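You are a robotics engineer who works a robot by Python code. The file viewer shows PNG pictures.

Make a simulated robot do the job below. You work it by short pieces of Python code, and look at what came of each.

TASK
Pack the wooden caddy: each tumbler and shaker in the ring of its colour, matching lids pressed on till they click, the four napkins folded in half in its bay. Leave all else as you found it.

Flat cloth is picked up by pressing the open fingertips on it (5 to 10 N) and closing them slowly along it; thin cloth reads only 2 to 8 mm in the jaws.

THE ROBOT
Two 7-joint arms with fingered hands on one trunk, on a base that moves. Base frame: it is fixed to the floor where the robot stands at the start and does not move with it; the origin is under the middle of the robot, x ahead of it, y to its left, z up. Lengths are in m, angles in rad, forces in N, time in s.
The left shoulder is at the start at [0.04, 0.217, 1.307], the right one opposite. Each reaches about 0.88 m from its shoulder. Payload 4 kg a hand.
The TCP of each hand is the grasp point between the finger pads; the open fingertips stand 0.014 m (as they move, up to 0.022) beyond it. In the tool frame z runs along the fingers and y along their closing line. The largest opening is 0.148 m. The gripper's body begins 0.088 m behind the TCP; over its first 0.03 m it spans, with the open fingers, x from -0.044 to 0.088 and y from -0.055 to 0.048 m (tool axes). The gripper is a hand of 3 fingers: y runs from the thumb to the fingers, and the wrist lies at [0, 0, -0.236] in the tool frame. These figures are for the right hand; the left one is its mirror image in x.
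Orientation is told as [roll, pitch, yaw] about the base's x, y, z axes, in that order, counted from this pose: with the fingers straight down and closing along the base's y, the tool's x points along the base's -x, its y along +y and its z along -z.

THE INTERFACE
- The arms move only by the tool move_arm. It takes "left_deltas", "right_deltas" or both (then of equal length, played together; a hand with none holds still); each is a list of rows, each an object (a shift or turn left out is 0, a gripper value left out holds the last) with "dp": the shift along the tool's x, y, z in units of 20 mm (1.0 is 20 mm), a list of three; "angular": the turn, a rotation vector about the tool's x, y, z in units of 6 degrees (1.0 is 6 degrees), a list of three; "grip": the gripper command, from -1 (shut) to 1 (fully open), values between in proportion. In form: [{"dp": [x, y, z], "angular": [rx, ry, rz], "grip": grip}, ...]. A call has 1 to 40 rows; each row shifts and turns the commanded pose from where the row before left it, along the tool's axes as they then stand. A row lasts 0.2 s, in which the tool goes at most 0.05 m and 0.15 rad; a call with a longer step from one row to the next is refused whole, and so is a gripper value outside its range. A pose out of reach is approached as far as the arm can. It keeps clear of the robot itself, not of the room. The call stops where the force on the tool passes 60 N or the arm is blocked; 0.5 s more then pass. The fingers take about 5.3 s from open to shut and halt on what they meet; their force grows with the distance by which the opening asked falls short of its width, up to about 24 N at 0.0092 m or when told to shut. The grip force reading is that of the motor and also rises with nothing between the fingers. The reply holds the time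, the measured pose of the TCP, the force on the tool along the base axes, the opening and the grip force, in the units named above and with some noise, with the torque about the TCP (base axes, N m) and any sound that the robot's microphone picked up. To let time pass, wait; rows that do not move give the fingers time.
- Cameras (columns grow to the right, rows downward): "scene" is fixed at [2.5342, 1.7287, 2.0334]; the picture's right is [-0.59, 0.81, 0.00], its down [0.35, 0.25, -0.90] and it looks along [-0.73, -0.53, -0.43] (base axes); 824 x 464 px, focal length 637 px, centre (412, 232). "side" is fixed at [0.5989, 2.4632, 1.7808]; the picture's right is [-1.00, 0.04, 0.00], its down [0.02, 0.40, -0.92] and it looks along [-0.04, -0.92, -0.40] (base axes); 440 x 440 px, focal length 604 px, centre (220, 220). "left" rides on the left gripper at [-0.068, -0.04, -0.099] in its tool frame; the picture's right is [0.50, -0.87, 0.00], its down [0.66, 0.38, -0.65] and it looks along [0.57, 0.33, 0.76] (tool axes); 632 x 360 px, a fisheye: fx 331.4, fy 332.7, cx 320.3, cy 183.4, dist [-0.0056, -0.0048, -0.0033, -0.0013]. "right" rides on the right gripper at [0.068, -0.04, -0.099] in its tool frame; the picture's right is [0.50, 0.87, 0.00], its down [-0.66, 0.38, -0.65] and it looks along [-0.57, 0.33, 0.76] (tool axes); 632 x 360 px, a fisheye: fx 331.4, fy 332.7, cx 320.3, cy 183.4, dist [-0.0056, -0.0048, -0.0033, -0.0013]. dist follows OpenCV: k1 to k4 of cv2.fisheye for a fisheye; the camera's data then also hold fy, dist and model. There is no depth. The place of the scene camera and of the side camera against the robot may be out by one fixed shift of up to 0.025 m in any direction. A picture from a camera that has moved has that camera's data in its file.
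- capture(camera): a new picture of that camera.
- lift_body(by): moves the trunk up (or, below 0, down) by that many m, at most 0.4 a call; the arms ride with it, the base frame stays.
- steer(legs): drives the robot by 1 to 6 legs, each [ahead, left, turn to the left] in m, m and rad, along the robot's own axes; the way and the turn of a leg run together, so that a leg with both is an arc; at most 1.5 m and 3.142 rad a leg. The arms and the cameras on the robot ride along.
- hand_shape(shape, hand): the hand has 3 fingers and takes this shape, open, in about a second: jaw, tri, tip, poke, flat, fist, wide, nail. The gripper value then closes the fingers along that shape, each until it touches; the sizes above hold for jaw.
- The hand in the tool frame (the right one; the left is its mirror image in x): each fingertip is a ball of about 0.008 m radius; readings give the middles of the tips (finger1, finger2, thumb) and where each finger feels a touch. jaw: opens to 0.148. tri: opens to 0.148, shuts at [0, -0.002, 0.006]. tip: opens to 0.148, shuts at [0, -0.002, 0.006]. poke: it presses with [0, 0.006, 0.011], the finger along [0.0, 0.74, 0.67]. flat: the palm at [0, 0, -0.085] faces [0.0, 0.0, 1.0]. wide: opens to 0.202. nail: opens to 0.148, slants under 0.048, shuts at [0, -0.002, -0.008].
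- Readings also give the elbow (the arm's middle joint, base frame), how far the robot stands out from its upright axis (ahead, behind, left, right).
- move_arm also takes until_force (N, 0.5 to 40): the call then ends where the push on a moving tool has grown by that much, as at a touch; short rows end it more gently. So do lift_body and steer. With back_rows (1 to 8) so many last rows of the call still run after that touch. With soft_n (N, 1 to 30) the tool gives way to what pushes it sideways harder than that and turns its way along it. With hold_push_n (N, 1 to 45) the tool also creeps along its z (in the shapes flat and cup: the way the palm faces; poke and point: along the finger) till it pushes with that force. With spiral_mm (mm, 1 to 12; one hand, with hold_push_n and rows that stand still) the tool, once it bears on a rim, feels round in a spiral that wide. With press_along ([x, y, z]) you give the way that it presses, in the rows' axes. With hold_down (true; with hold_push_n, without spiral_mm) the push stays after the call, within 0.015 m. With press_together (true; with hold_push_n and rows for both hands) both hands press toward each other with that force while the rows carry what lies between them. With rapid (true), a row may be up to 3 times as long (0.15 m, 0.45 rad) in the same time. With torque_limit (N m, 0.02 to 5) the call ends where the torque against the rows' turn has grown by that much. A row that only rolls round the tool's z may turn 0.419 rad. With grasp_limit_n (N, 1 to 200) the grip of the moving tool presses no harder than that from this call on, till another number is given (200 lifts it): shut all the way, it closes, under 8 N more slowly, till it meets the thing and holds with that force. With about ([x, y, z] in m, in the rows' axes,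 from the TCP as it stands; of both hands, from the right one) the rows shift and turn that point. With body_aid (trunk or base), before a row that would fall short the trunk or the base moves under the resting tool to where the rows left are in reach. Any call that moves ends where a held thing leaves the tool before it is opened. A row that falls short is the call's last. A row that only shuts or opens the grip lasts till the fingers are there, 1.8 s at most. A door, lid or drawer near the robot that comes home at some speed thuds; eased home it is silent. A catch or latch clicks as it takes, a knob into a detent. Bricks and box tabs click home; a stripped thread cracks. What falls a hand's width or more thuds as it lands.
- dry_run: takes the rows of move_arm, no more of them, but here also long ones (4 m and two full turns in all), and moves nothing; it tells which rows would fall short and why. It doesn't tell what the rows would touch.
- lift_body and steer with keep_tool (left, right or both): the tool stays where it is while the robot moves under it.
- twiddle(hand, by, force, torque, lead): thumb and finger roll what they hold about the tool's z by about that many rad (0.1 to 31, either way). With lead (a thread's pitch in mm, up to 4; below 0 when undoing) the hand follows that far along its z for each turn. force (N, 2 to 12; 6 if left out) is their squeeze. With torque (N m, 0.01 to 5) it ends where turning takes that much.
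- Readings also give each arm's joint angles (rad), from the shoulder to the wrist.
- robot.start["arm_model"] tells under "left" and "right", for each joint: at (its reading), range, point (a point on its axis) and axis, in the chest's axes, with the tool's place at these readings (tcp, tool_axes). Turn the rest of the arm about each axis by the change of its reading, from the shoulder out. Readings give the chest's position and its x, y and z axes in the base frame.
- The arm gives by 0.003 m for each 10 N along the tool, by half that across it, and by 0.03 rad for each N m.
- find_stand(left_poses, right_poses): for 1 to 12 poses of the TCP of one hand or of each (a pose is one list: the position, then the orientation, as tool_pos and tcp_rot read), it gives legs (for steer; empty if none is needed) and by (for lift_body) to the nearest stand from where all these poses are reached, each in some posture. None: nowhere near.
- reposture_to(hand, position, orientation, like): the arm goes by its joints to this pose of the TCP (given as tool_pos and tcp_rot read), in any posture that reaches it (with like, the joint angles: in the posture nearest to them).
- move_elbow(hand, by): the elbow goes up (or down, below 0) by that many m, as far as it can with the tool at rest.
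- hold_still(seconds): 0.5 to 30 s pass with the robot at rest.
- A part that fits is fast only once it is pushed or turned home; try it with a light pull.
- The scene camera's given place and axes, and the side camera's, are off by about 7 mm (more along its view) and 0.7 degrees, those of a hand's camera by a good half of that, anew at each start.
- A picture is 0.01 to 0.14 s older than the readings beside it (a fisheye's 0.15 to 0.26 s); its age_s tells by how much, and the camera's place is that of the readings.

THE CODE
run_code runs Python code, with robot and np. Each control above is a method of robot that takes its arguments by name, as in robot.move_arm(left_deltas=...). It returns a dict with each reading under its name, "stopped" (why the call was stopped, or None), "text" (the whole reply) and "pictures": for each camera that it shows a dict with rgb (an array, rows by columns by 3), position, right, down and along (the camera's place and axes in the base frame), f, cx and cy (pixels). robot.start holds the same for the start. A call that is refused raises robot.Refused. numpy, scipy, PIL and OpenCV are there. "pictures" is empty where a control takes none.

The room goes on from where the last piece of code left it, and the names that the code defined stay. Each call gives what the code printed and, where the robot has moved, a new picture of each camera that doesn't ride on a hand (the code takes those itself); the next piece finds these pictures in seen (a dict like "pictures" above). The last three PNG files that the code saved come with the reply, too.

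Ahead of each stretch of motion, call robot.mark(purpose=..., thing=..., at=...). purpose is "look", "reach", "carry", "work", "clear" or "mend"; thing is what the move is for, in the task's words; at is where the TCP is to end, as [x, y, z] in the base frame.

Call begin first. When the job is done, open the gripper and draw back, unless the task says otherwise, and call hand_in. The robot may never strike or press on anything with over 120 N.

Request:
begin()

```text
The code runs in /workdir/runs/start0.
time: 0.0
left_tool_pos: [0.164, 0.5884, 0.9636]
left_tcp_rot: [0.0, 0.003, 0.0]
left_ft_force: [0.0, 0.0, 0.0]
left_moment: [0.0, 0.0, 0.0]
left_width: 0.148
left_finger_force: 0.0
left_shape: jaw
left_fingertips: [[-0.0714, 0.0412, 0.0059], [0.0708, 0.0411, 0.006], [-0.0004, -0.0814, 0.0062]]
left_joint angles: [0.347, 2.002, -1.299, 2.002, -1.658, 0.691, -1.723]
left_elbow: [0.005, 0.56, 1.428]
right_tool_pos: [0.4817, 0.0673, 0.9221]
right_tcp_rot: [-0.002, 0.002, 0.0]
right_ft_force: [0.0, 0.0, 0.0]
right_moment: [0.0, 0.0, 0.0]
right_width: 0.148
right_finger_force: 0.1
right_shape: jaw
right_fingertips: [[0.0715, 0.0411, 0.0063], [-0.0708, 0.041, 0.0056], [0.0, -0.0825, 0.0063]]
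right_joint angles: [0.712, -0.251, -0.635, 1.34, 1.497, -2.787, 0.421]
right_elbow: [0.2869, -0.109, 1.058]
trunk travel left (down, up): [-0.476, 0.029]
robot x, y, heading: [-0.0026, -0.0008, -0.008]
stands out: [0.56, 0.28, 0.65, 0.28]
chest position: [0.0018, 0.0018, 1.3072]
chest axes: [[1.0, 0.0, -0.0014], [0.0, 1.0, -0.0014], [0.0014, 0.0014, 1.0]]
at 0 s; pictures: scene, side
```

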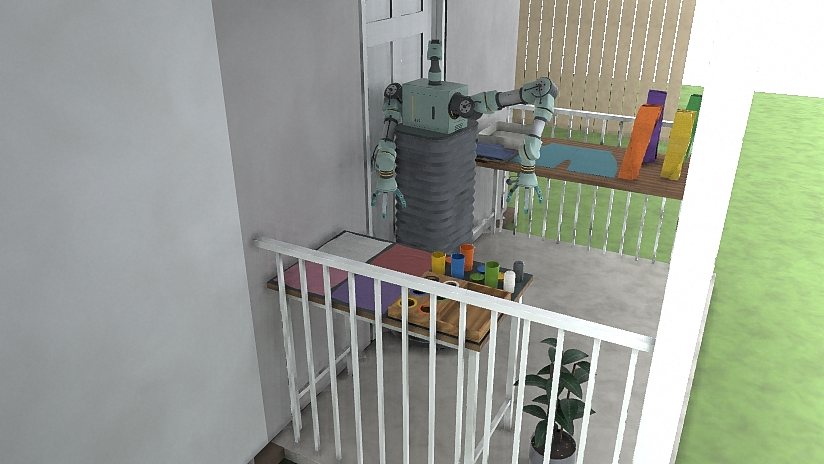

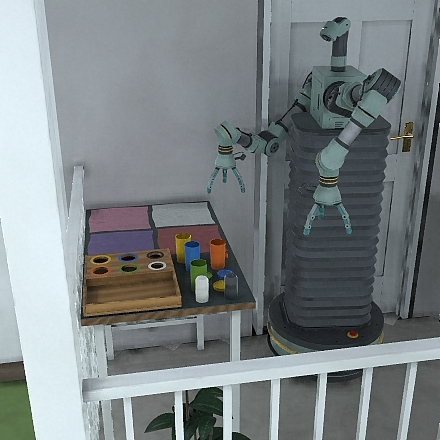

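```python
import numpy as np, cv2
from PIL import Image
print(robot.start.keys())
print(robot.start['arm_model'])
P=robot.start['pictures']
for k,v in P.items():
    print(k,{a:b for a,b in v.items() if a!='rgb'})
def save(img,name,s=1,box=None):
    im=Image.fromarray(img)
    if box: im=im.crop(box)
    if s!=1: im=im.resize((int(im.width*s),int(im.height*s)),Image.LANCZOS)
    im.save(name)
save(P['scene']['rgb'],'a.png',4,(255,210,555,370))
save(P['side']['rgb'],'b.png',6,(70,190,270,340))
r=robot.capture(camera='right')
print(r.keys()); 
for k,v in r['pictures'].items():
    print(k,{a:b for a,b in v.items() if a!='rgb'})
save(r['pictures']['right']['rgb'],'c.png',2)
```

```text
dict_keys(['stopped', 'text', 'time', 'left_tool_pos', 'left_tcp_rot', 'left_ft_force', 'left_moment', 'left_width', 'left_finger_force', 'left_shape', 'left_fingertips', 'left_joint angles', 'left_elbow', 'right_tool_pos', 'right_tcp_rot', 'right_ft_force', 'right_moment', 'right_width', 'right_finger_force', 'right_shape', 'right_fingertips', 'right_joint angles', 'right_elbow', 'trunk travel left (down, up)', 'robot x, y, heading', 'stands out', 'chest position', 'chest axes', 'pictures', 'arm_model'])
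{'left': {'at': [0.34662, 2.00259, -1.29835, 2.00154, -1.65824, 0.69098, -1.72351], 'range': [[-1.15192, 2.96706], [-0.40143, 2.56563], [-2.56563, 2.56563], [0.03491, 2.51327], [-2.86234, 2.86234], [-2.86234, 2.86234], [-3.00197, 3.00197]], 'point': [[0.0382, 0.1446, -0.0002], [0.0382, 0.2147, -0.0001], [0.0226, 0.3142, 0.0432], [0.0026, 0.5584, 0.1221], [0.0555, 0.5872, 0.0501], [0.1614, 0.5849, -0.1063], [0.1614, 0.5851, -0.1613]], 'axis': [[0.0, -1.0, -0.0014], [0.94, -0.0005, 0.3411], [0.1427, -0.9077, -0.3946], [-0.822, 0.1134, -0.5581], [-0.5606, 0.0119, 0.828], [-0.1315, 0.8544, 0.5027], [0.0, -0.003, 1.0]], 'slides': [False, False, False, False, False, False, False], 'tcp': [0.1614, 0.5856, -0.342], 'tool_axes': [[-1.0, 0.0002, 0.0], [0.0002, 1.0, 0.003], [0.0, 0.003, -1.0]]}, 'right': {'at': [0.71262, -0.25045, -0.636, 1.34006, 1.49679, -2.78659, 0.4208], 'range': [[-1.15192, 2.96706], [-0.40143, 2.56563], [-2.56563, 2.56563], [0.03491, 2.51327], [-2.86234, 2.86234], [-2.86234, 2.86234], [-3.00197, 3.00197]], 'point': [[0.0382, -0.1482, -0.0006], [0.0382, -0.2184, -0.0007], [0.1077, -0.1911, -0.0809], [0.2853, -0.1102, -0.2488], [0.3575, -0.0521, -0.2342], [0.479, 0.0643, -0.1483], [0.479, 0.0644, -0.2033]], 'axis': [[0.0, -1.0, -0.0014], [-0.7558, 0.0009, -0.6549], [0.6344, 0.2489, -0.7318], [0.5795, -0.7797, 0.2372], [0.6431, 0.6163, 0.4546], [0.7911, 0.3541, -0.4989], [0.0008, 0.0019, -1.0]], 'slides': [False, False, False, False, False, False, False], 'tcp': [0.4792, 0.0647, -0.384], 'tool_axes': [[-1.0, 0.0008, -0.0008], [0.0008, 1.0, 0.0019], [0.0008, 0.0019, -1.0]]}}
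scene {'position': array([2.5342, 1.7287, 2.0334]), 'right': array([-0.589 ,  0.8082,  0.    ]), 'down': array([ 0.3476,  0.2533, -0.9028]), 'along': array([-0.7296, -0.5317, -0.4301]), 'f': 637.4, 'cx': 412.0, 'cy': 232.0, 'age_s': 0.038}
right {'position': array([0.4128, 0.0289, 1.0205]), 'right': array([-4.999e-01,  8.660e-01,  3.000e-04]), 'down': array([0.6572, 0.3791, 0.6515]), 'along': array([ 0.5641,  0.3259, -0.7587]), 'f': 331.4, 'cx': 320.3, 'cy': 183.4, 'fy': 332.7, 'dist': array([-0.0056, -0.0048, -0.0033, -0.0013]), 'model': 'fisheye', 'age_s': 0.181}
left {'position': array([0.2318, 0.5492, 1.0633]), 'right': array([-0.4995, -0.8663,  0.0022]), 'down': array([-0.6531,  0.3781,  0.6561]), 'along': array([-0.5692,  0.3263, -0.7546]), 'f': 331.4, 'cx': 320.3, 'cy': 183.4, 'fy': 332.7, 'dist': array([-0.0056, -0.0048, -0.0033, -0.0013]), 'model': 'fisheye', 'age_s': 0.189}
side {'position': array([0.5989, 2.4632, 1.7808]), 'right': array([-0.9992,  0.0397,  0.    ]), 'down': array([ 0.0158,  0.3974, -0.9175]), 'along': array([-0.0365, -0.9168, -0.3977]), 'f': 604.4, 'cx': 220.0, 'cy': 220.0, 'age_s': 0.038}
dict_keys(['stopped', 'text', 'taken', 'pictures'])
right {'position': array([0.4128, 0.0289, 1.0205]), 'right': array([-4.999e-01,  8.660e-01,  3.000e-04]), 'down': array([0.6572, 0.3791, 0.6515]), 'along': array([ 0.5641,  0.3259, -0.7587]), 'f': 331.4, 'cx': 320.3, 'cy': 183.4, 'fy': 332.7, 'dist': array([-0.0056, -0.0048, -0.0033, -0.0013]), 'model': 'fisheye', 'age_s': 0.181}
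at 0 s; pictures: a.png, b.png, c.png
```

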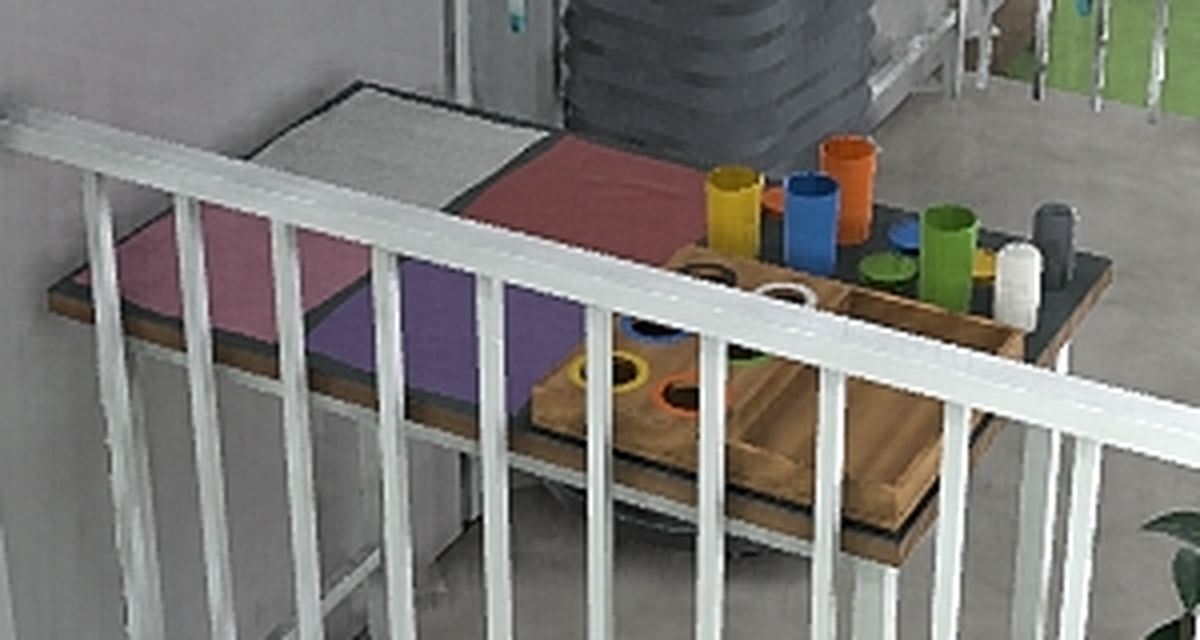

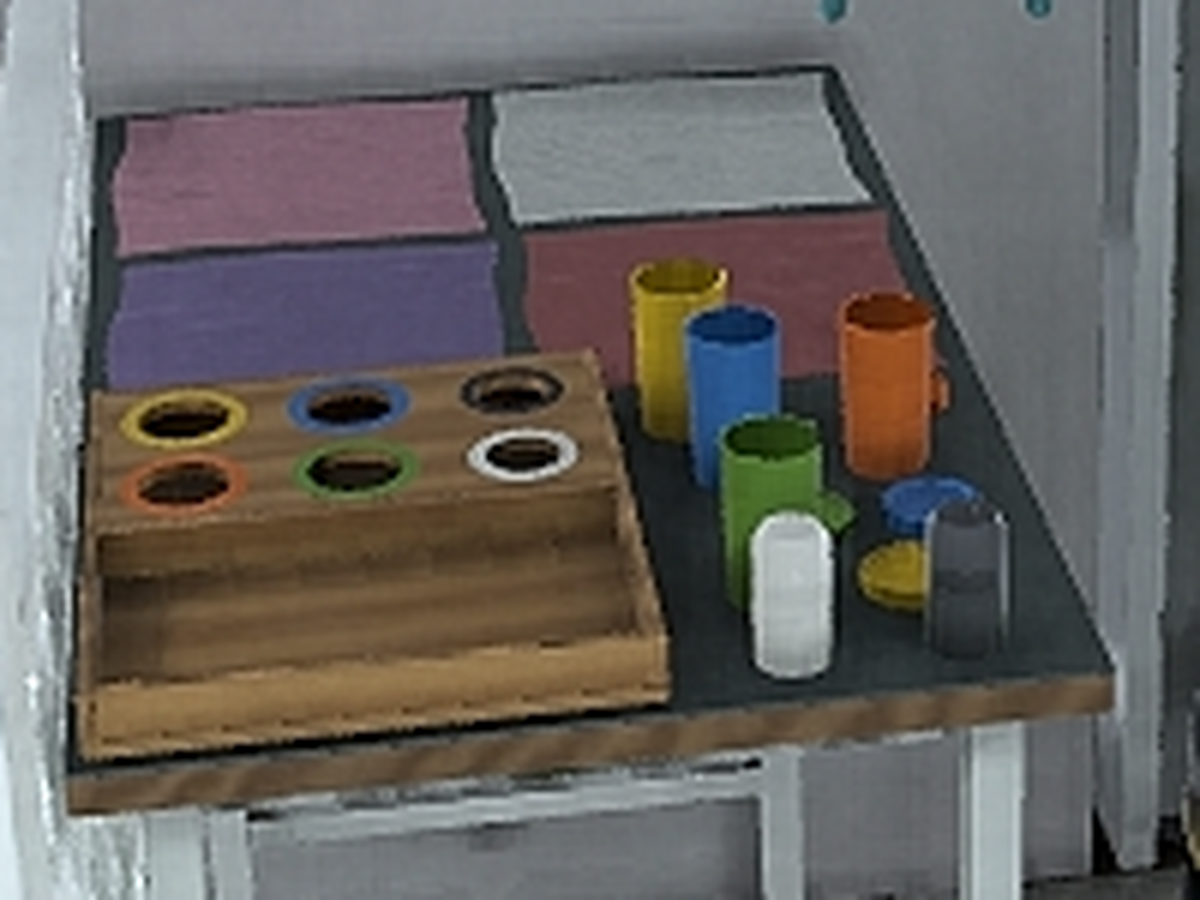

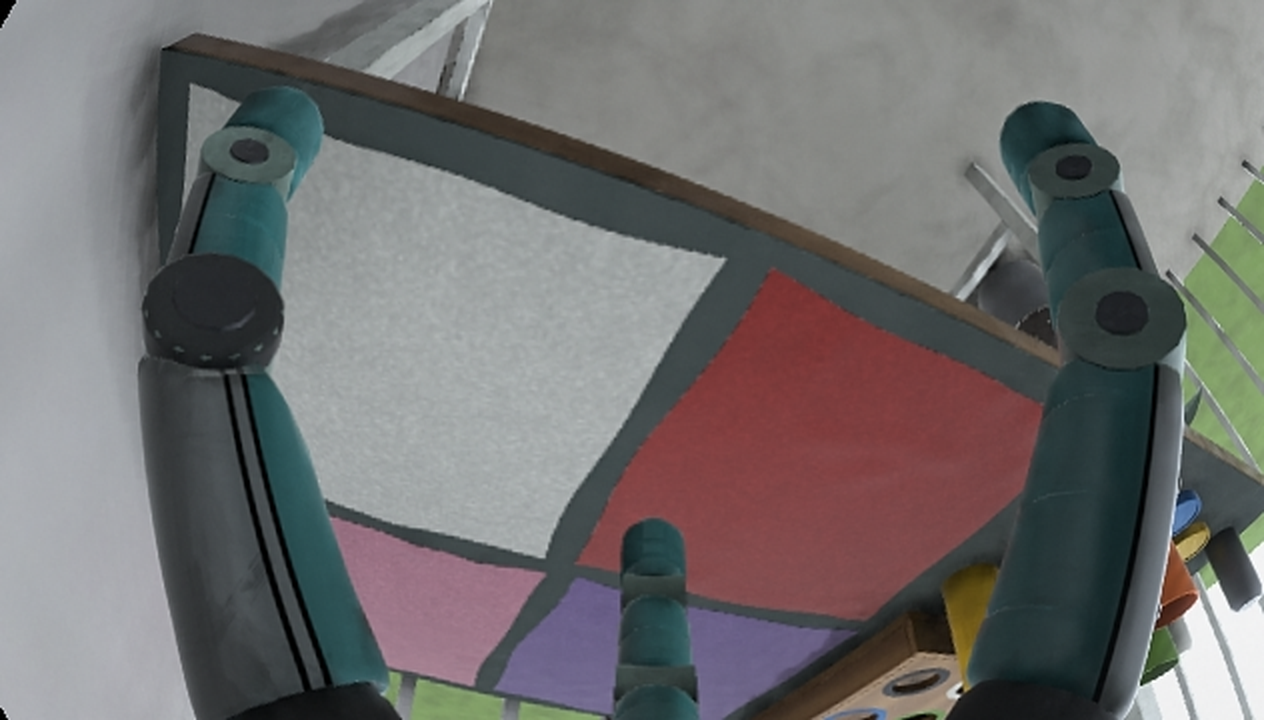

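```python
from scipy.spatial.transform import Rotation as Ro
from scipy.optimize import least_squares
np.set_printoptions(precision=4,suppress=True,linewidth=150)
def ray(c,u,v):
    fy=c.get('fy',c['f'])
    x=(u-c['cx'])/c['f']; y=(v-c['cy'])/fy
    if c.get('model')=='fisheye':
        td=np.hypot(x,y); k=c['dist']; t=td
        for _ in range(20):
            t=td/(1+k[0]*t**2+k[1]*t**4+k[2]*t**6+k[3]*t**8)
        s=np.sin(t)/max(td,1e-9)
        d=np.array(c['right'])*x*s+np.array(c['down'])*y*s+np.array(c['along'])*np.cos(t)
    else:
        d=np.array(c['right'])*x+np.array(c['down'])*y+np.array(c['along'])
    return np.array(c['position']),d/np.linalg.norm(d)
def proj(c,p):
    p=np.asarray(p,float); q=p-np.array(c['position'])
    x=q@c['right']; y=q@c['down']; z=q@c['along']
    fy=c.get('fy',c['f'])
    if c.get('model')=='fisheye':
        r=np.hypot(x,y); t=np.arctan2(r,z); k=c['dist']
        td=t*(1+k[0]*t**2+k[1]*t**4+k[2]*t**6+k[3]*t**8)
        s=td/np.maximum(r,1e-9)
        return np.stack([c['cx']+c['f']*x*s,c['cy']+fy*y*s],-1)
    return np.stack([c['cx']+c['f']*x/z,c['cy']+fy*y/z],-1)
def onz(c,u,v,z):
    o,d=ray(c,u,v); return o+d*(z-o[2])/d[2]
def tri(obs):
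    A=np.zeros((3,3));b=np.zeros(3)
    for c,u,v in obs:
        o,d=ray(c,u,v); M=np.eye(3)-np.outer(d,d); A+=M; b+=M@o
    p=np.linalg.solve(A,b)
    return p,[np.round(proj(c,p)-[u,v],1) for c,u,v in obs]
S0=P['scene'];D0=P['side'];R0=P['right'];L0=P['left']
save(L0['rgb'],'c.png',2)
sc=lambda u,v:(S0,255+u/4-0.5,210+v/4-0.5)
sd=lambda u,v:(D0,70+u/6-0.5,190+v/6-0.5)
rr=lambda u,v:(R0,u/2-0.5,v/2-0.5)
print('table corner near-right',tri([sc(360,82),sd(832,66),rr(163,48)]))
print('table corner near-left',tri([sc(1112,260),sd(1113,670)]))
print('table corner far-left',tri([sc(898,545),sd(68,782)]))
print('table corner far-right',tri([sc(48,290),sd(97,121)]))
print('yellow top',tri([sc(734,179),sd(679,275)]))
print('blue top',tri([sc(811,184),sd(733,325)]))
print('orange top',tri([sc(848,147),sd(887,311)]))
print('green top',tri([sc(948,216),sd(771,436)]))
print('yellow ring',tri([sc(609,372),sd(184,418)]))
print('orange ring',tri([sc(690,396),sd(184,484)]))
print('white/red',tri([sc(570,137),rr(773,269),sd(884,211)]))
```

```text
table corner near-right (array([ 0.5445, -0.127 ,  0.7608]), [array([-2.5, -0.7]), array([ 1.3, -1. ]), array([13.7,  0.1])])
table corner near-left (array([0.4204, 0.7923, 0.7679]), [array([-0.1, -0.5]), array([-0.1,  0.5])])
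table corner far-left (array([0.9634, 0.8642, 0.7602]), [array([0. , 0.1]), array([ 0.1, -0.1])])
table corner far-right (array([ 1.0946, -0.0363,  0.76  ]), [array([0.1, 0.8]), array([ 0.2, -0.7])])
yellow top (array([0.6549, 0.4868, 0.8645]), [array([-0. , -0.3]), array([-0. ,  0.3])])
blue top (array([0.622 , 0.5566, 0.8654]), [array([0., 0.]), array([ 0., -0.])])
orange top (array([0.532 , 0.5438, 0.8662]), [array([-0. , -0.1]), array([0. , 0.1])])
green top (array([0.6009, 0.6994, 0.8659]), [array([-0. , -0.1]), array([0. , 0.1])])
yellow ring (array([0.9455, 0.5473, 0.8065]), [array([0., 0.]), array([ 0.1, -0. ])])
orange ring (array([0.9341, 0.629 , 0.8058]), [array([-0., -0.]), array([0., 0.])])
white/red (array([0.5195, 0.1684, 0.7623]), [array([-1.7, -0.1]), array([6.6, 0.7]), array([0.3, 0.5])])
at 0 s; pictures: c.png
```

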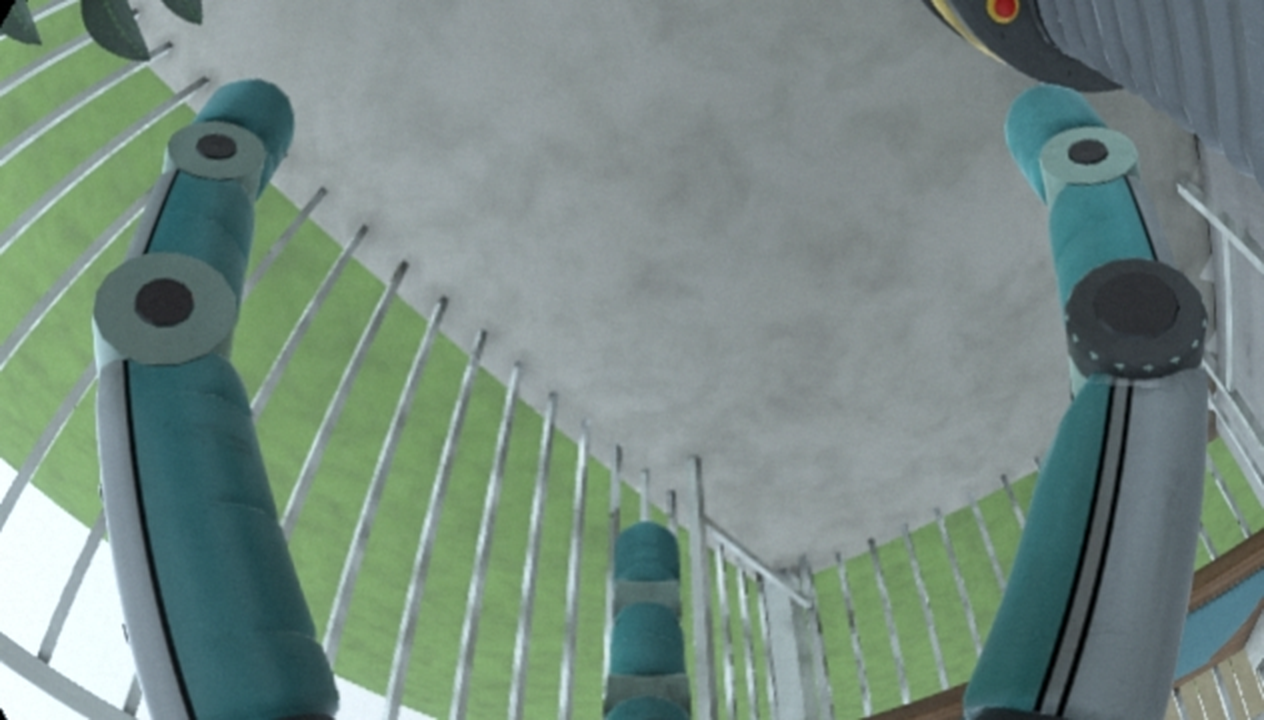

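```python
def topview(c,z,x0,x1,y0,y1,ppm=1000,grid=0.05,lab=True):
    # picture: up = +x, left = +y
    H=int((x1-x0)*ppm);W=int((y1-y0)*ppm)
    xs=x1-(np.arange(H)+.5)/ppm; ys=y1-(np.arange(W)+.5)/ppm
    X,Y=np.meshgrid(xs,ys,indexing='ij')
    Pn=np.stack([X,Y,np.full_like(X,z)],-1)
    uv=proj(c,Pn).astype(np.float32)
    im=cv2.remap(c['rgb'],uv[...,0],uv[...,1],cv2.INTER_CUBIC)
    im=np.ascontiguousarray(im)
    if grid:
        ov=im.copy()
        for x in np.arange(np.ceil(x0/grid)*grid,x1,grid):
            r=int(round((x1-x)*ppm-.5)); cv2.line(ov,(0,r),(W,r),(255,255,0),1)
            if lab: cv2.putText(im,'%.2f'%x,(2,r-2),0,0.4,(255,255,0),1); cv2.putText(ov,'%.2f'%x,(2,r-2),0,0.4,(255,255,0),1)
        for y in np.arange(np.ceil(y0/grid)*grid,y1,grid):
            q=int(round((y1-y)*ppm-.5)); cv2.line(ov,(q,0),(q,H),(255,255,0),1)
            if lab: cv2.putText(im,'%.2f'%y,(q+2,12),0,0.4,(255,255,0),1); cv2.putText(ov,'%.2f'%y,(q+2,12),0,0.4,(255,255,0),1)
        im=cv2.addWeighted(ov,0.35,im,0.65,0)
    return im
def avgcap(cam,n=8):
    ims=[]
    for i in range(n):
        c=robot.capture(camera=cam)['pictures'][cam]; ims.append(c['rgb'].astype(np.float32))
    c=dict(c); c['rgb']=np.clip(np.mean(ims,0)+.5,0,255).astype(np.uint8); return c
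S0=avgcap('scene');D0=avgcap('side');R0=avgcap('right',3)
save(topview(S0,0.76,0.35,1.2,-0.2,0.95,1100),'a.png')
save(topview(D0,0.76,0.35,1.2,-0.2,0.95,1100),'b.png')
save(topview(R0,0.76,0.35,1.2,-0.2,0.95,1100),'c.png')
print(robot.capture(camera='side')['text'])
```

```text
taken
at 0 s; pictures: a.png, b.png, c.png
```

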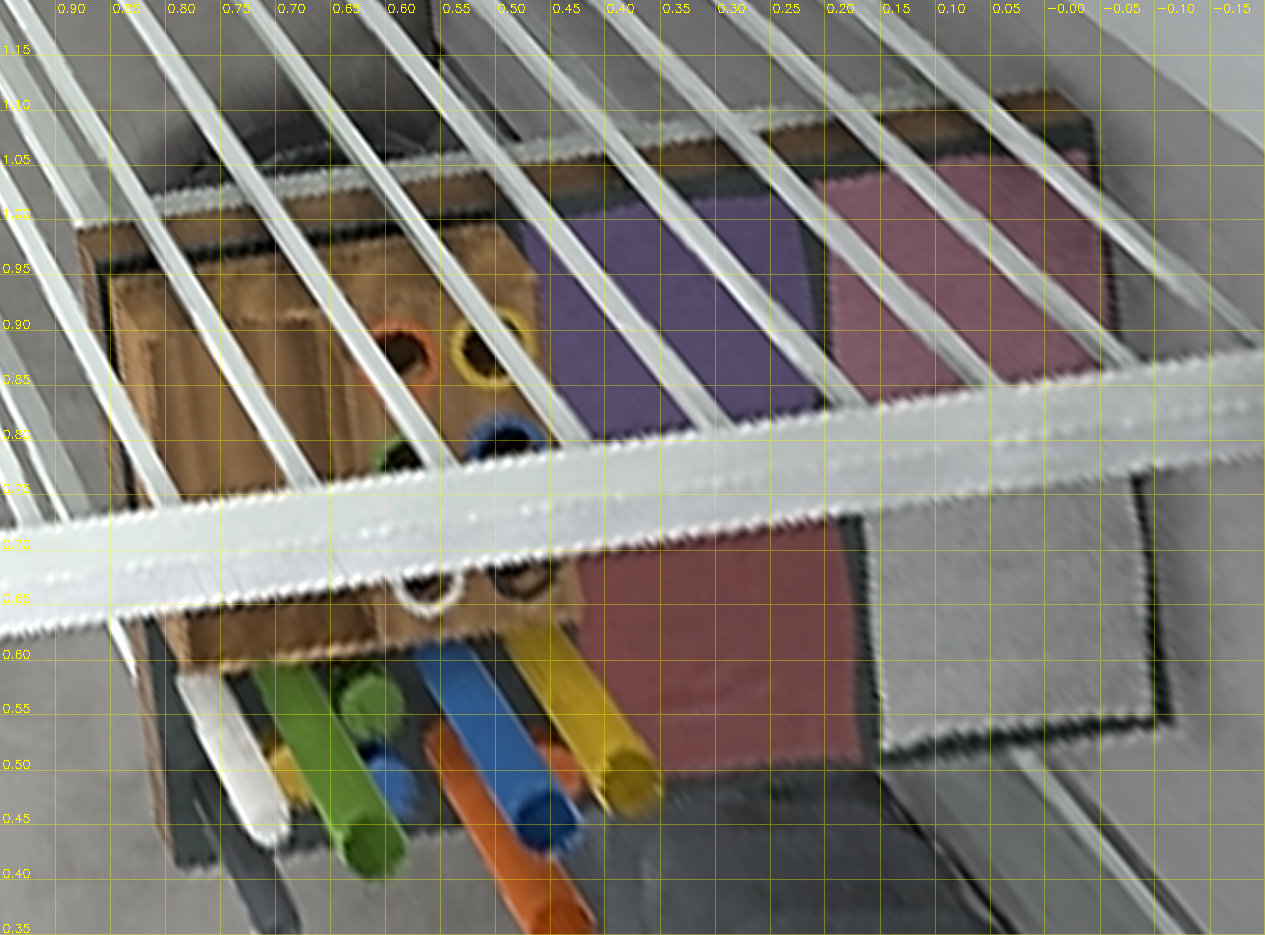

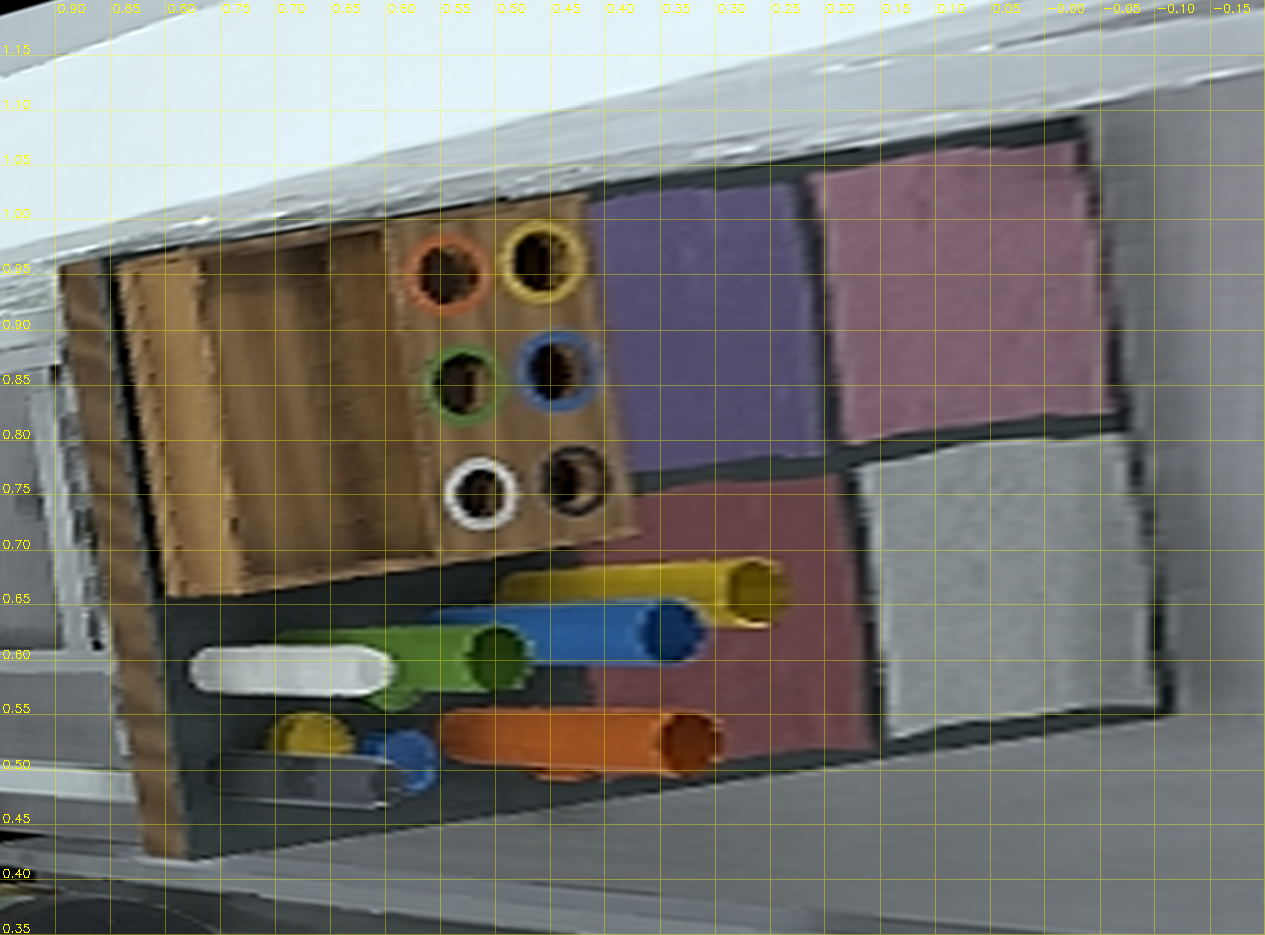

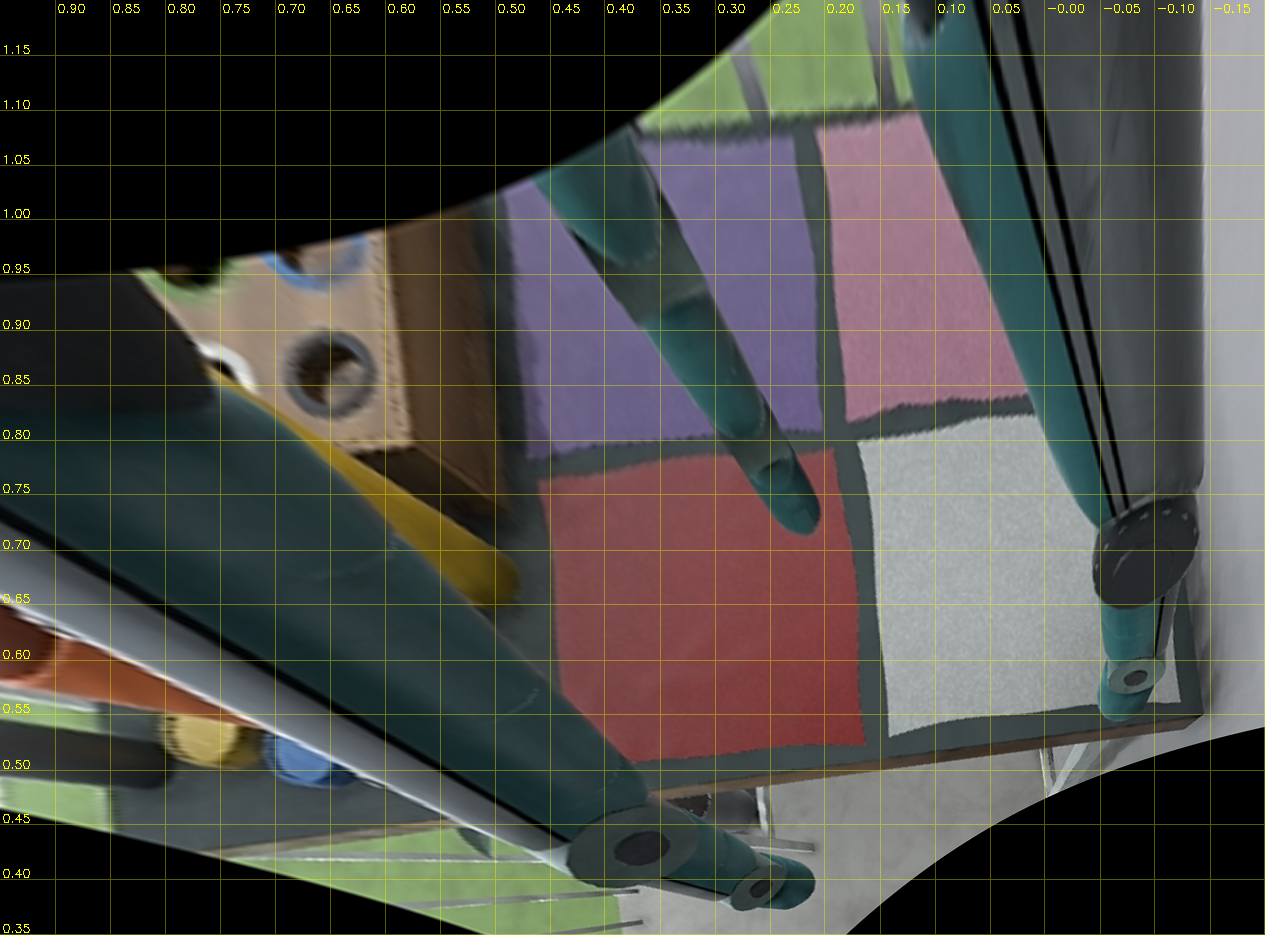

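```python
save(S0['rgb'],'a.png',3,(230,150,660,464))
save(D0['rgb'],'b.png',3,(50,130,440,440))
save(D0['rgb'],'c.png',4,(190,0,440,250))
```

```text
at 0 s; pictures: a.png, b.png, c.png
```

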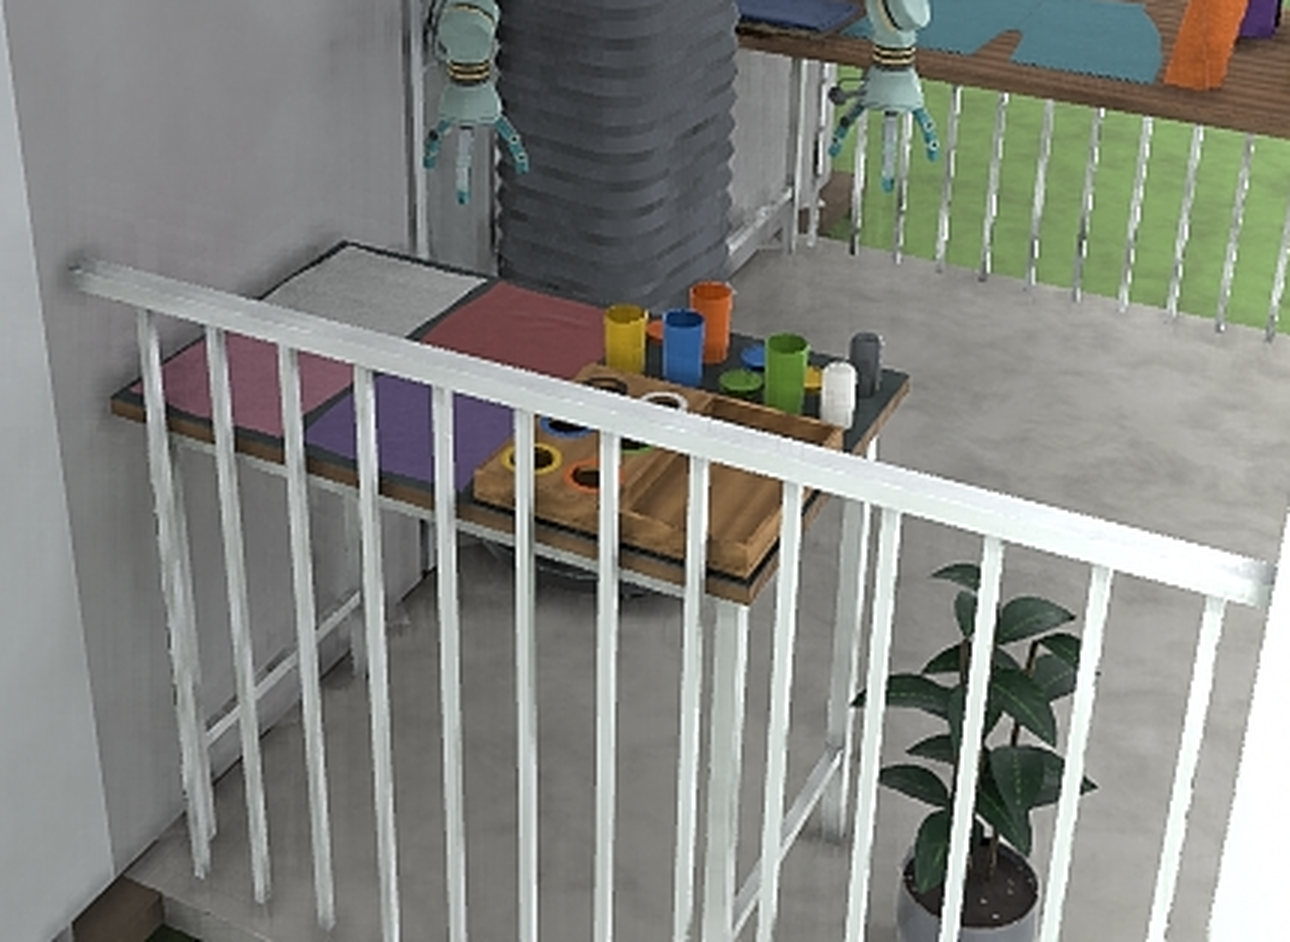

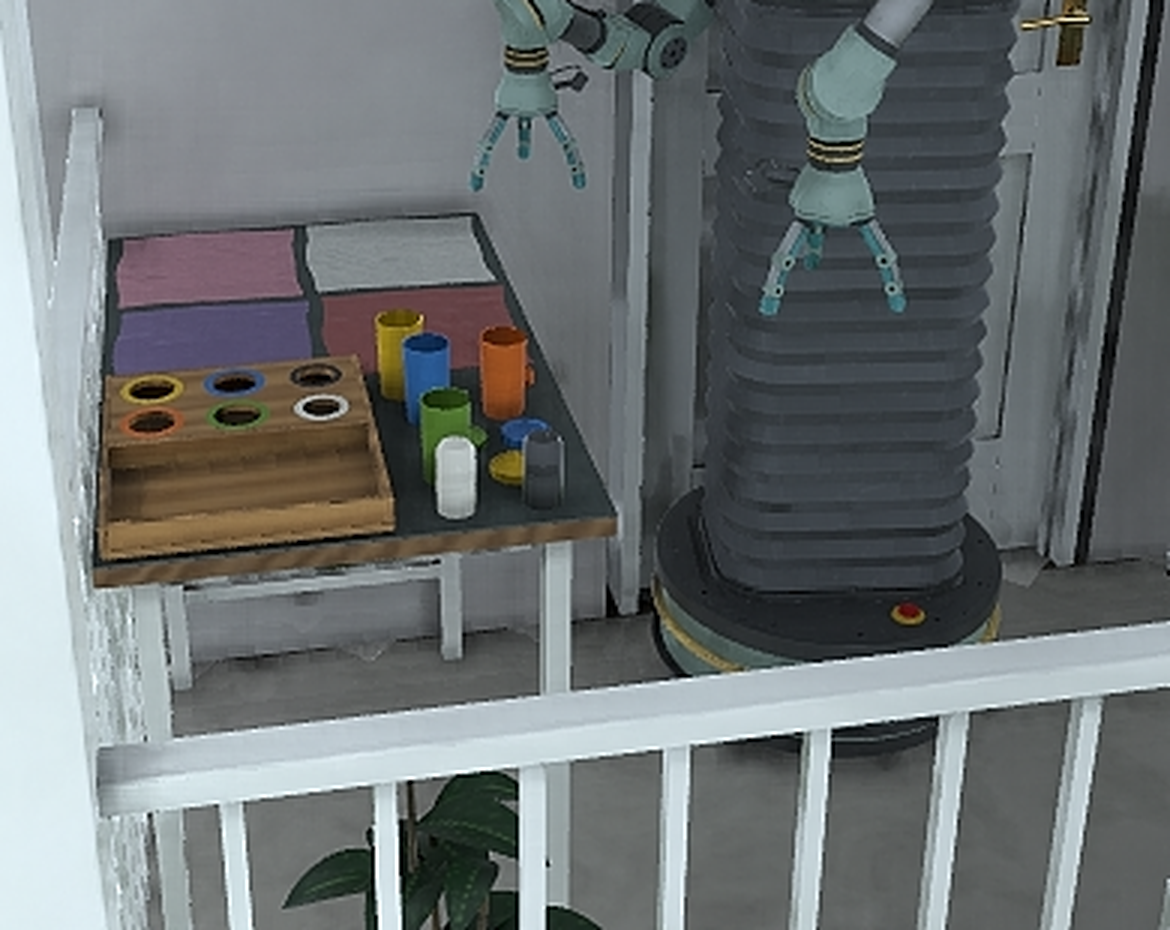

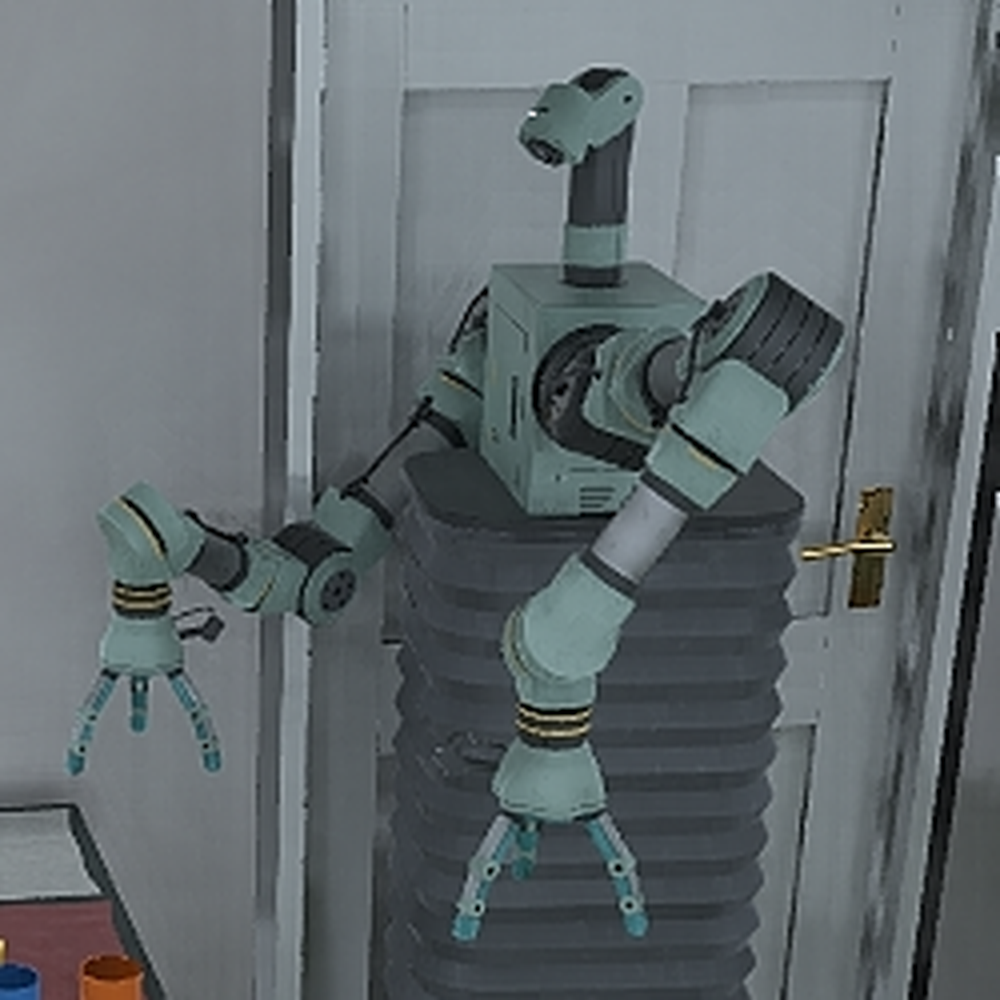

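```python
sc=lambda u,v:(S0,230+u/3-0.5,150+v/3-0.5)
sd=lambda u,v:(D0,50+u/3-0.5,130+v/3-0.5)
TH=np.radians(8.3)
def T(p): 
    c,s=np.cos(TH),np.sin(TH); return np.array([p[0]*c+p[1]*s,-p[0]*s+p[1]*c,p[2]])
for n,o in dict(wall1=sd(250,650),wall2=sd(590,620),wall3=sd(1150,560),leg_nr=sd(452,658),leg_fr=sd(181,690),doorframe=sd(628,613),wall4=sc(130,866),wall5=sc(420,580),legnr=sc(362,678),legnl=sc(836,842),legfr=sc(205,838),rail1=sc(200,878),rail2=sc(262,902),rail3=sc(326,928)).items():
    p=onz(*o,-0.015); print(n,p,T(p))
p=tri([sc(75,268),sd(87,112)]);print('rail end',p,T(p[0]))
p=tri([sc(955,575),sd(470,790)]);print('plant',p,T(p[0]))
print('pot',onz(*sc(970,880),0.2))
for n,o in dict(nr=[sc(346,241),sd(475,213)],nl=[sc(909,375),sd(617,520)],fl=[sc(748,588),sd(94,574)],fr=[sc(110,399),sd(108,240)]).items():
    p=tri(o);print(n,p,T(p[0]))
sd2=lambda u,v:(D0,190+u/4-0.5,v/4-0.5)
# fingertips for fixed-camera shift
R=robot.start
def Rtool(rpy): return Ro.from_euler('xyz',rpy).as_matrix()@np.diag([-1,1,-1.])
for h,obs in [('right',[[sc(462,196),sd(477,184)],[sc(523,166),sd(579,183)],[sc(429,163),sd(524,152)]]),('left',[[sc(890,185),sd(769,308)],[sc(933,153),sd(898,304)],[sc(835,152),sd(812,264)]])]:
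    M=Rtool(R[h+'_tcp_rot']); tips=np.array(R[h+'_tool_pos'])+np.array(R[h+'_fingertips'])@M.T
    print(h,tips)
    for o in obs: print(tri(o))
for u,v in [(400,470),(470,515),(805,500),(760,530)]:
    print(onz(*sd2(u,v),1.17))
```

```text
wall1 [ 0.9369 -0.0956 -0.015 ] [ 0.9133 -0.2298 -0.015 ]
wall2 [ 0.3589 -0.1605 -0.015 ] [ 0.332  -0.2107 -0.015 ]
wall3 [-0.6756 -0.31   -0.015 ] [-0.7132 -0.2092 -0.015 ]
leg_nr [ 0.5979 -0.0594 -0.015 ] [ 0.583  -0.1451 -0.015 ]
leg_fr [ 1.0387  0.0108 -0.015 ] [ 1.0294 -0.1393 -0.015 ]
doorframe [ 0.2913 -0.179  -0.015 ] [ 0.2624 -0.2192 -0.015 ]
wall4 [ 1.1483 -0.0477 -0.015 ] [ 1.1294 -0.213  -0.015 ]
wall5 [ 0.3365 -0.1608 -0.015 ] [ 0.3097 -0.2077 -0.015 ]
legnr [ 0.6124 -0.0601 -0.015 ] [ 0.5973 -0.1478 -0.015 ]
legnl [ 0.4869  0.7747 -0.015 ] [ 0.5936  0.6963 -0.015 ]
legfr [ 1.041  0.    -0.015] [ 1.0301 -0.1502 -0.015 ]
rail1 [ 1.1045  0.0539 -0.015 ] [ 1.1007 -0.1061 -0.015 ]
rail2 [ 1.0856  0.161  -0.015 ] [ 1.0975  0.0026 -0.015 ]
rail3 [ 1.0684  0.2697 -0.015 ] [ 1.0962  0.1127 -0.015 ]
rail end (array([ 1.112 , -0.0569,  0.9525]), [array([0.1, 0.8]), array([ 0.2, -0.7])]) [ 1.0922 -0.2168  0.9525]
plant (array([0.5756, 0.9608, 0.5736]), [array([2. , 5.3]), array([ 2. , -6.9])]) [0.7083 0.8676 0.5736]
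pot [0.6604 1.0511 0.2   ]
nr (array([ 0.5521, -0.1022,  0.7668]), [array([0. , 0.2]), array([ 0.1, -0.2])]) [ 0.5316 -0.1808  0.7668]
nl (array([0.4191, 0.7926, 0.7647]), [array([0.1, 0.2]), array([ 0.1, -0.2])]) [0.5292 0.7238 0.7647]
fl (array([0.963 , 0.864 , 0.7586]), [array([0.2, 0.6]), array([ 0.3, -0.7])]) [1.0776 0.7159 0.7586]
fr (array([ 1.0958, -0.0372,  0.7593]), [array([0.1, 0.5]), array([ 0.2, -0.5])]) [ 1.0789 -0.195   0.7593]
right [[ 0.4102  0.1084  0.9159]
 [ 0.5525  0.1083  0.9163]
 [ 0.4817 -0.0152  0.916 ]]
(array([0.553 , 0.1313, 0.9031]), [array([0.1, 0.5]), array([ 0.2, -0.5])])
(array([0.4133, 0.1377, 0.9045]), [array([0.1, 0.4]), array([ 0.1, -0.4])])
(array([0.4834, 0.0122, 0.9039]), [array([ 0., -0.]), array([0., 0.])])
left [[0.2354 0.6296 0.9575]
 [0.0932 0.6295 0.9578]
 [0.1644 0.507  0.9574]]
(array([0.2432, 0.659 , 0.9493]), [array([ 0., -0.]), array([0., 0.])])
(array([0.0992, 0.6559, 0.9496]), [array([ 0. , -0.1]), array([-0. ,  0.2])])
(array([0.1711, 0.5325, 0.9456]), [array([-0. , -0.3]), array([-0. ,  0.3])])
[ 0.2089 -0.0169  1.17  ]
[0.167  0.1672 1.17  ]
[-0.1776  0.1228  1.17  ]
[-0.1006  0.2334  1.17  ]
at 0 s; pictures: none, as the robot has not moved
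```

```python
SH=np.array([0.004,0.027,-0.011])
def fix(c):
    c=dict(c); c['position']=np.array(c['position'])-SH; return c
S1,D1=fix(S0),fix(D0)
TH=np.radians(8.2)
cT,sT=np.cos(TH),np.sin(TH)
RT=np.array([[cT,-sT,0],[sT,cT,0],[0,0,1]])
def T(p): return np.asarray(p,float)@RT
def W(p): return np.asarray(p,float)@RT.T
AM=robot.start['arm_model']
def fk(h,q,full=False):
    m=AM[h]; R=np.eye(3); t=np.zeros(3); pts=[];axs=[]
    for i in range(7):
        a=np.array(m['axis'][i]);a=a/np.linalg.norm(a); p=np.array(m['point'][i])
        pts.append(R@p+t); axs.append(R@a)
        th=q[i]-m['at'][i]; K=np.array([[0,-a[2],a[1]],[a[2],0,-a[0]],[-a[1],a[0],0]])
        Ri=np.eye(3)+np.sin(th)*K+(1-np.cos(th))*K@K
        t=t+R@(p-Ri@p); R=R@Ri
    tcp=R@np.array(m['tcp'])+t; M=R@np.array(m['tool_axes']).T
    return (tcp,M,np.array(pts),np.array(axs)) if full else (tcp,M)
print(fk('left',AM['left']['at']),fk('left',np.zeros(7),True)[2],fk('right',np.zeros(7),True))
sc=lambda u,v:(S1,255+u/4-0.5,210+v/4-0.5)
sd=lambda u,v:(D1,70+u/6-0.5,190+v/6-0.5)
G={}
for n,o in dict(ty=[sc(734,179),sd(679,275)],tb=[sc(811,184),sd(733,325)],to=[sc(848,147),sd(887,311)],tg=[sc(948,216),sd(771,436)],sw=[sc(1018,250),sd(792,524)],sk=[sc(1055,211),sd(967,512)],lb=[sc(912,232),sd(930,499)],lg=[sc(887,267),sd(803,510)],ly=[sc(985,262),sd(907,569)],ry=[sc(609,372),sd(184,418)],ro=[sc(690,396),sd(184,484)],rw=[sc(784,299),sd(523,454)]).items():
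    p,e=tri(o);G[n]=p;print(n,p,T(p),e)
for n,o in dict(rb=sd(349,405),rg=sd(356,468),rk=sd(512,390)).items():
    G[n]=onz(*o,0.817);print(n,G[n],T(G[n]))
G['lo']=onz(*sc(788,199),0.782);print(T(G['lo']))
for n,o in dict(c1=sd(92,395),c2=sd(594,351),c3=sd(667,636),c4=sd(80,700),b1=sd(100,535),b2=sd(615,487),b3=sd(648,632),b4=sd(100,684)).items():
    print(n,T(onz(*o,0.817)))
save(S0['rgb'],'a.png',10,(420,235,530,310))
save(D0['rgb'],'b.png',12,(165,225,255,310))
```

```text
(array([ 0.1614,  0.5856, -0.342 ]), array([[-1.    ,  0.0002,  0.    ],
       [ 0.0002,  1.    ,  0.003 ],
       [ 0.    ,  0.003 , -1.    ]])) [[ 0.0382  0.1446 -0.0002]
 [ 0.0382  0.2147 -0.0001]
 [ 0.0384  0.2149 -0.1097]
 [ 0.0688  0.2151 -0.3653]
 [ 0.0389  0.2153 -0.4543]
 [ 0.0392  0.2156 -0.6432]
 [ 0.0392  0.2156 -0.6982]] (array([ 0.0394, -0.2171, -0.8794]), array([[ 0.0001,  1.    ,  0.0015],
       [ 1.    , -0.0001,  0.0014],
       [ 0.0014,  0.0015, -1.    ]]), array([[ 0.0382, -0.1482, -0.0006],
       [ 0.0382, -0.2184, -0.0007],
       [ 0.0383, -0.2182, -0.1103],
       [ 0.0687, -0.2179, -0.3659],
       [ 0.0388, -0.2177, -0.4548],
       [ 0.0391, -0.2175, -0.6437],
       [ 0.0392, -0.2173, -0.6987]]), array([[ 0.    , -1.    , -0.0014],
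       [-1.    , -0.    , -0.0014],
       [ 0.0014,  0.0014, -1.    ],
       [ 0.    , -1.    , -0.0014],
       [ 0.0014,  0.0014, -1.    ],
       [ 0.0007, -0.8652, -0.5014],
       [ 0.0015,  0.0014, -1.    ]]))
ty [0.6509 0.4598 0.8755] [0.7098 0.3623 0.8755] [array([-0. , -0.3]), array([-0. ,  0.3])]
tb [0.618  0.5296 0.8764] [0.6873 0.4361 0.8764] [array([0., 0.]), array([ 0., -0.])]
to [0.528  0.5168 0.8772] [0.5963 0.4362 0.8772] [array([-0. , -0.1]), array([0. , 0.1])]
tg [0.5969 0.6724 0.8769] [0.6867 0.5804 0.8769] [array([-0. , -0.1]), array([0. , 0.1])]
sw [0.5869 0.7439 0.8599] [0.687  0.6526 0.8599] [array([-0.1, -0.4]), array([-0.1,  0.5])]
sk [0.4936 0.7346 0.8594] [0.5933 0.6567 0.8594] [array([-0.1, -0.6]), array([-0.1,  0.7])]
lb [0.5053 0.5837 0.7892] [0.5834 0.5056 0.7892] [array([0.1, 0.2]), array([ 0.1, -0.2])]
lg [0.5796 0.5979 0.7891] [0.659  0.5091 0.7891] [array([-0.1, -0.3]), array([-0.1,  0.4])]
ly [0.5229 0.6774 0.7946] [0.6141 0.5959 0.7946] [array([-0. , -0.2]), array([-0. ,  0.2])]
ry [0.9415 0.5203 0.8175] [1.0061 0.3807 0.8175] [array([0., 0.]), array([ 0.1, -0. ])]
ro [0.9301 0.602  0.8168] [1.0065 0.4632 0.8168] [array([-0., -0.]), array([0., 0.])]
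rw [0.7396 0.5784 0.8195] [0.8146 0.467  0.8195] [array([-0. , -0.1]), array([0. , 0.1])]
rb [0.8464 0.5064 0.817 ] [0.91   0.3805 0.817 ]
rg [0.8345 0.5863 0.817 ] [0.9096 0.4613 0.817 ]
rk [0.7511 0.4904 0.817 ] [0.8134 0.3782 0.817 ]
[0.5635 0.357  0.782 ]
c1 [1.0599 0.3394 0.817 ]
c2 [0.7597 0.3344 0.817 ]
c3 [0.7577 0.6802 0.817 ]
c4 [1.0591 0.6891 0.817 ]
b1 [1.0522 0.515  0.817 ]
b2 [0.7664 0.5111 0.817 ]
b3 [0.767  0.6743 0.817 ]
b4 [1.0494 0.6751 0.817 ]
at 0 s; pictures: a.png, b.png
```

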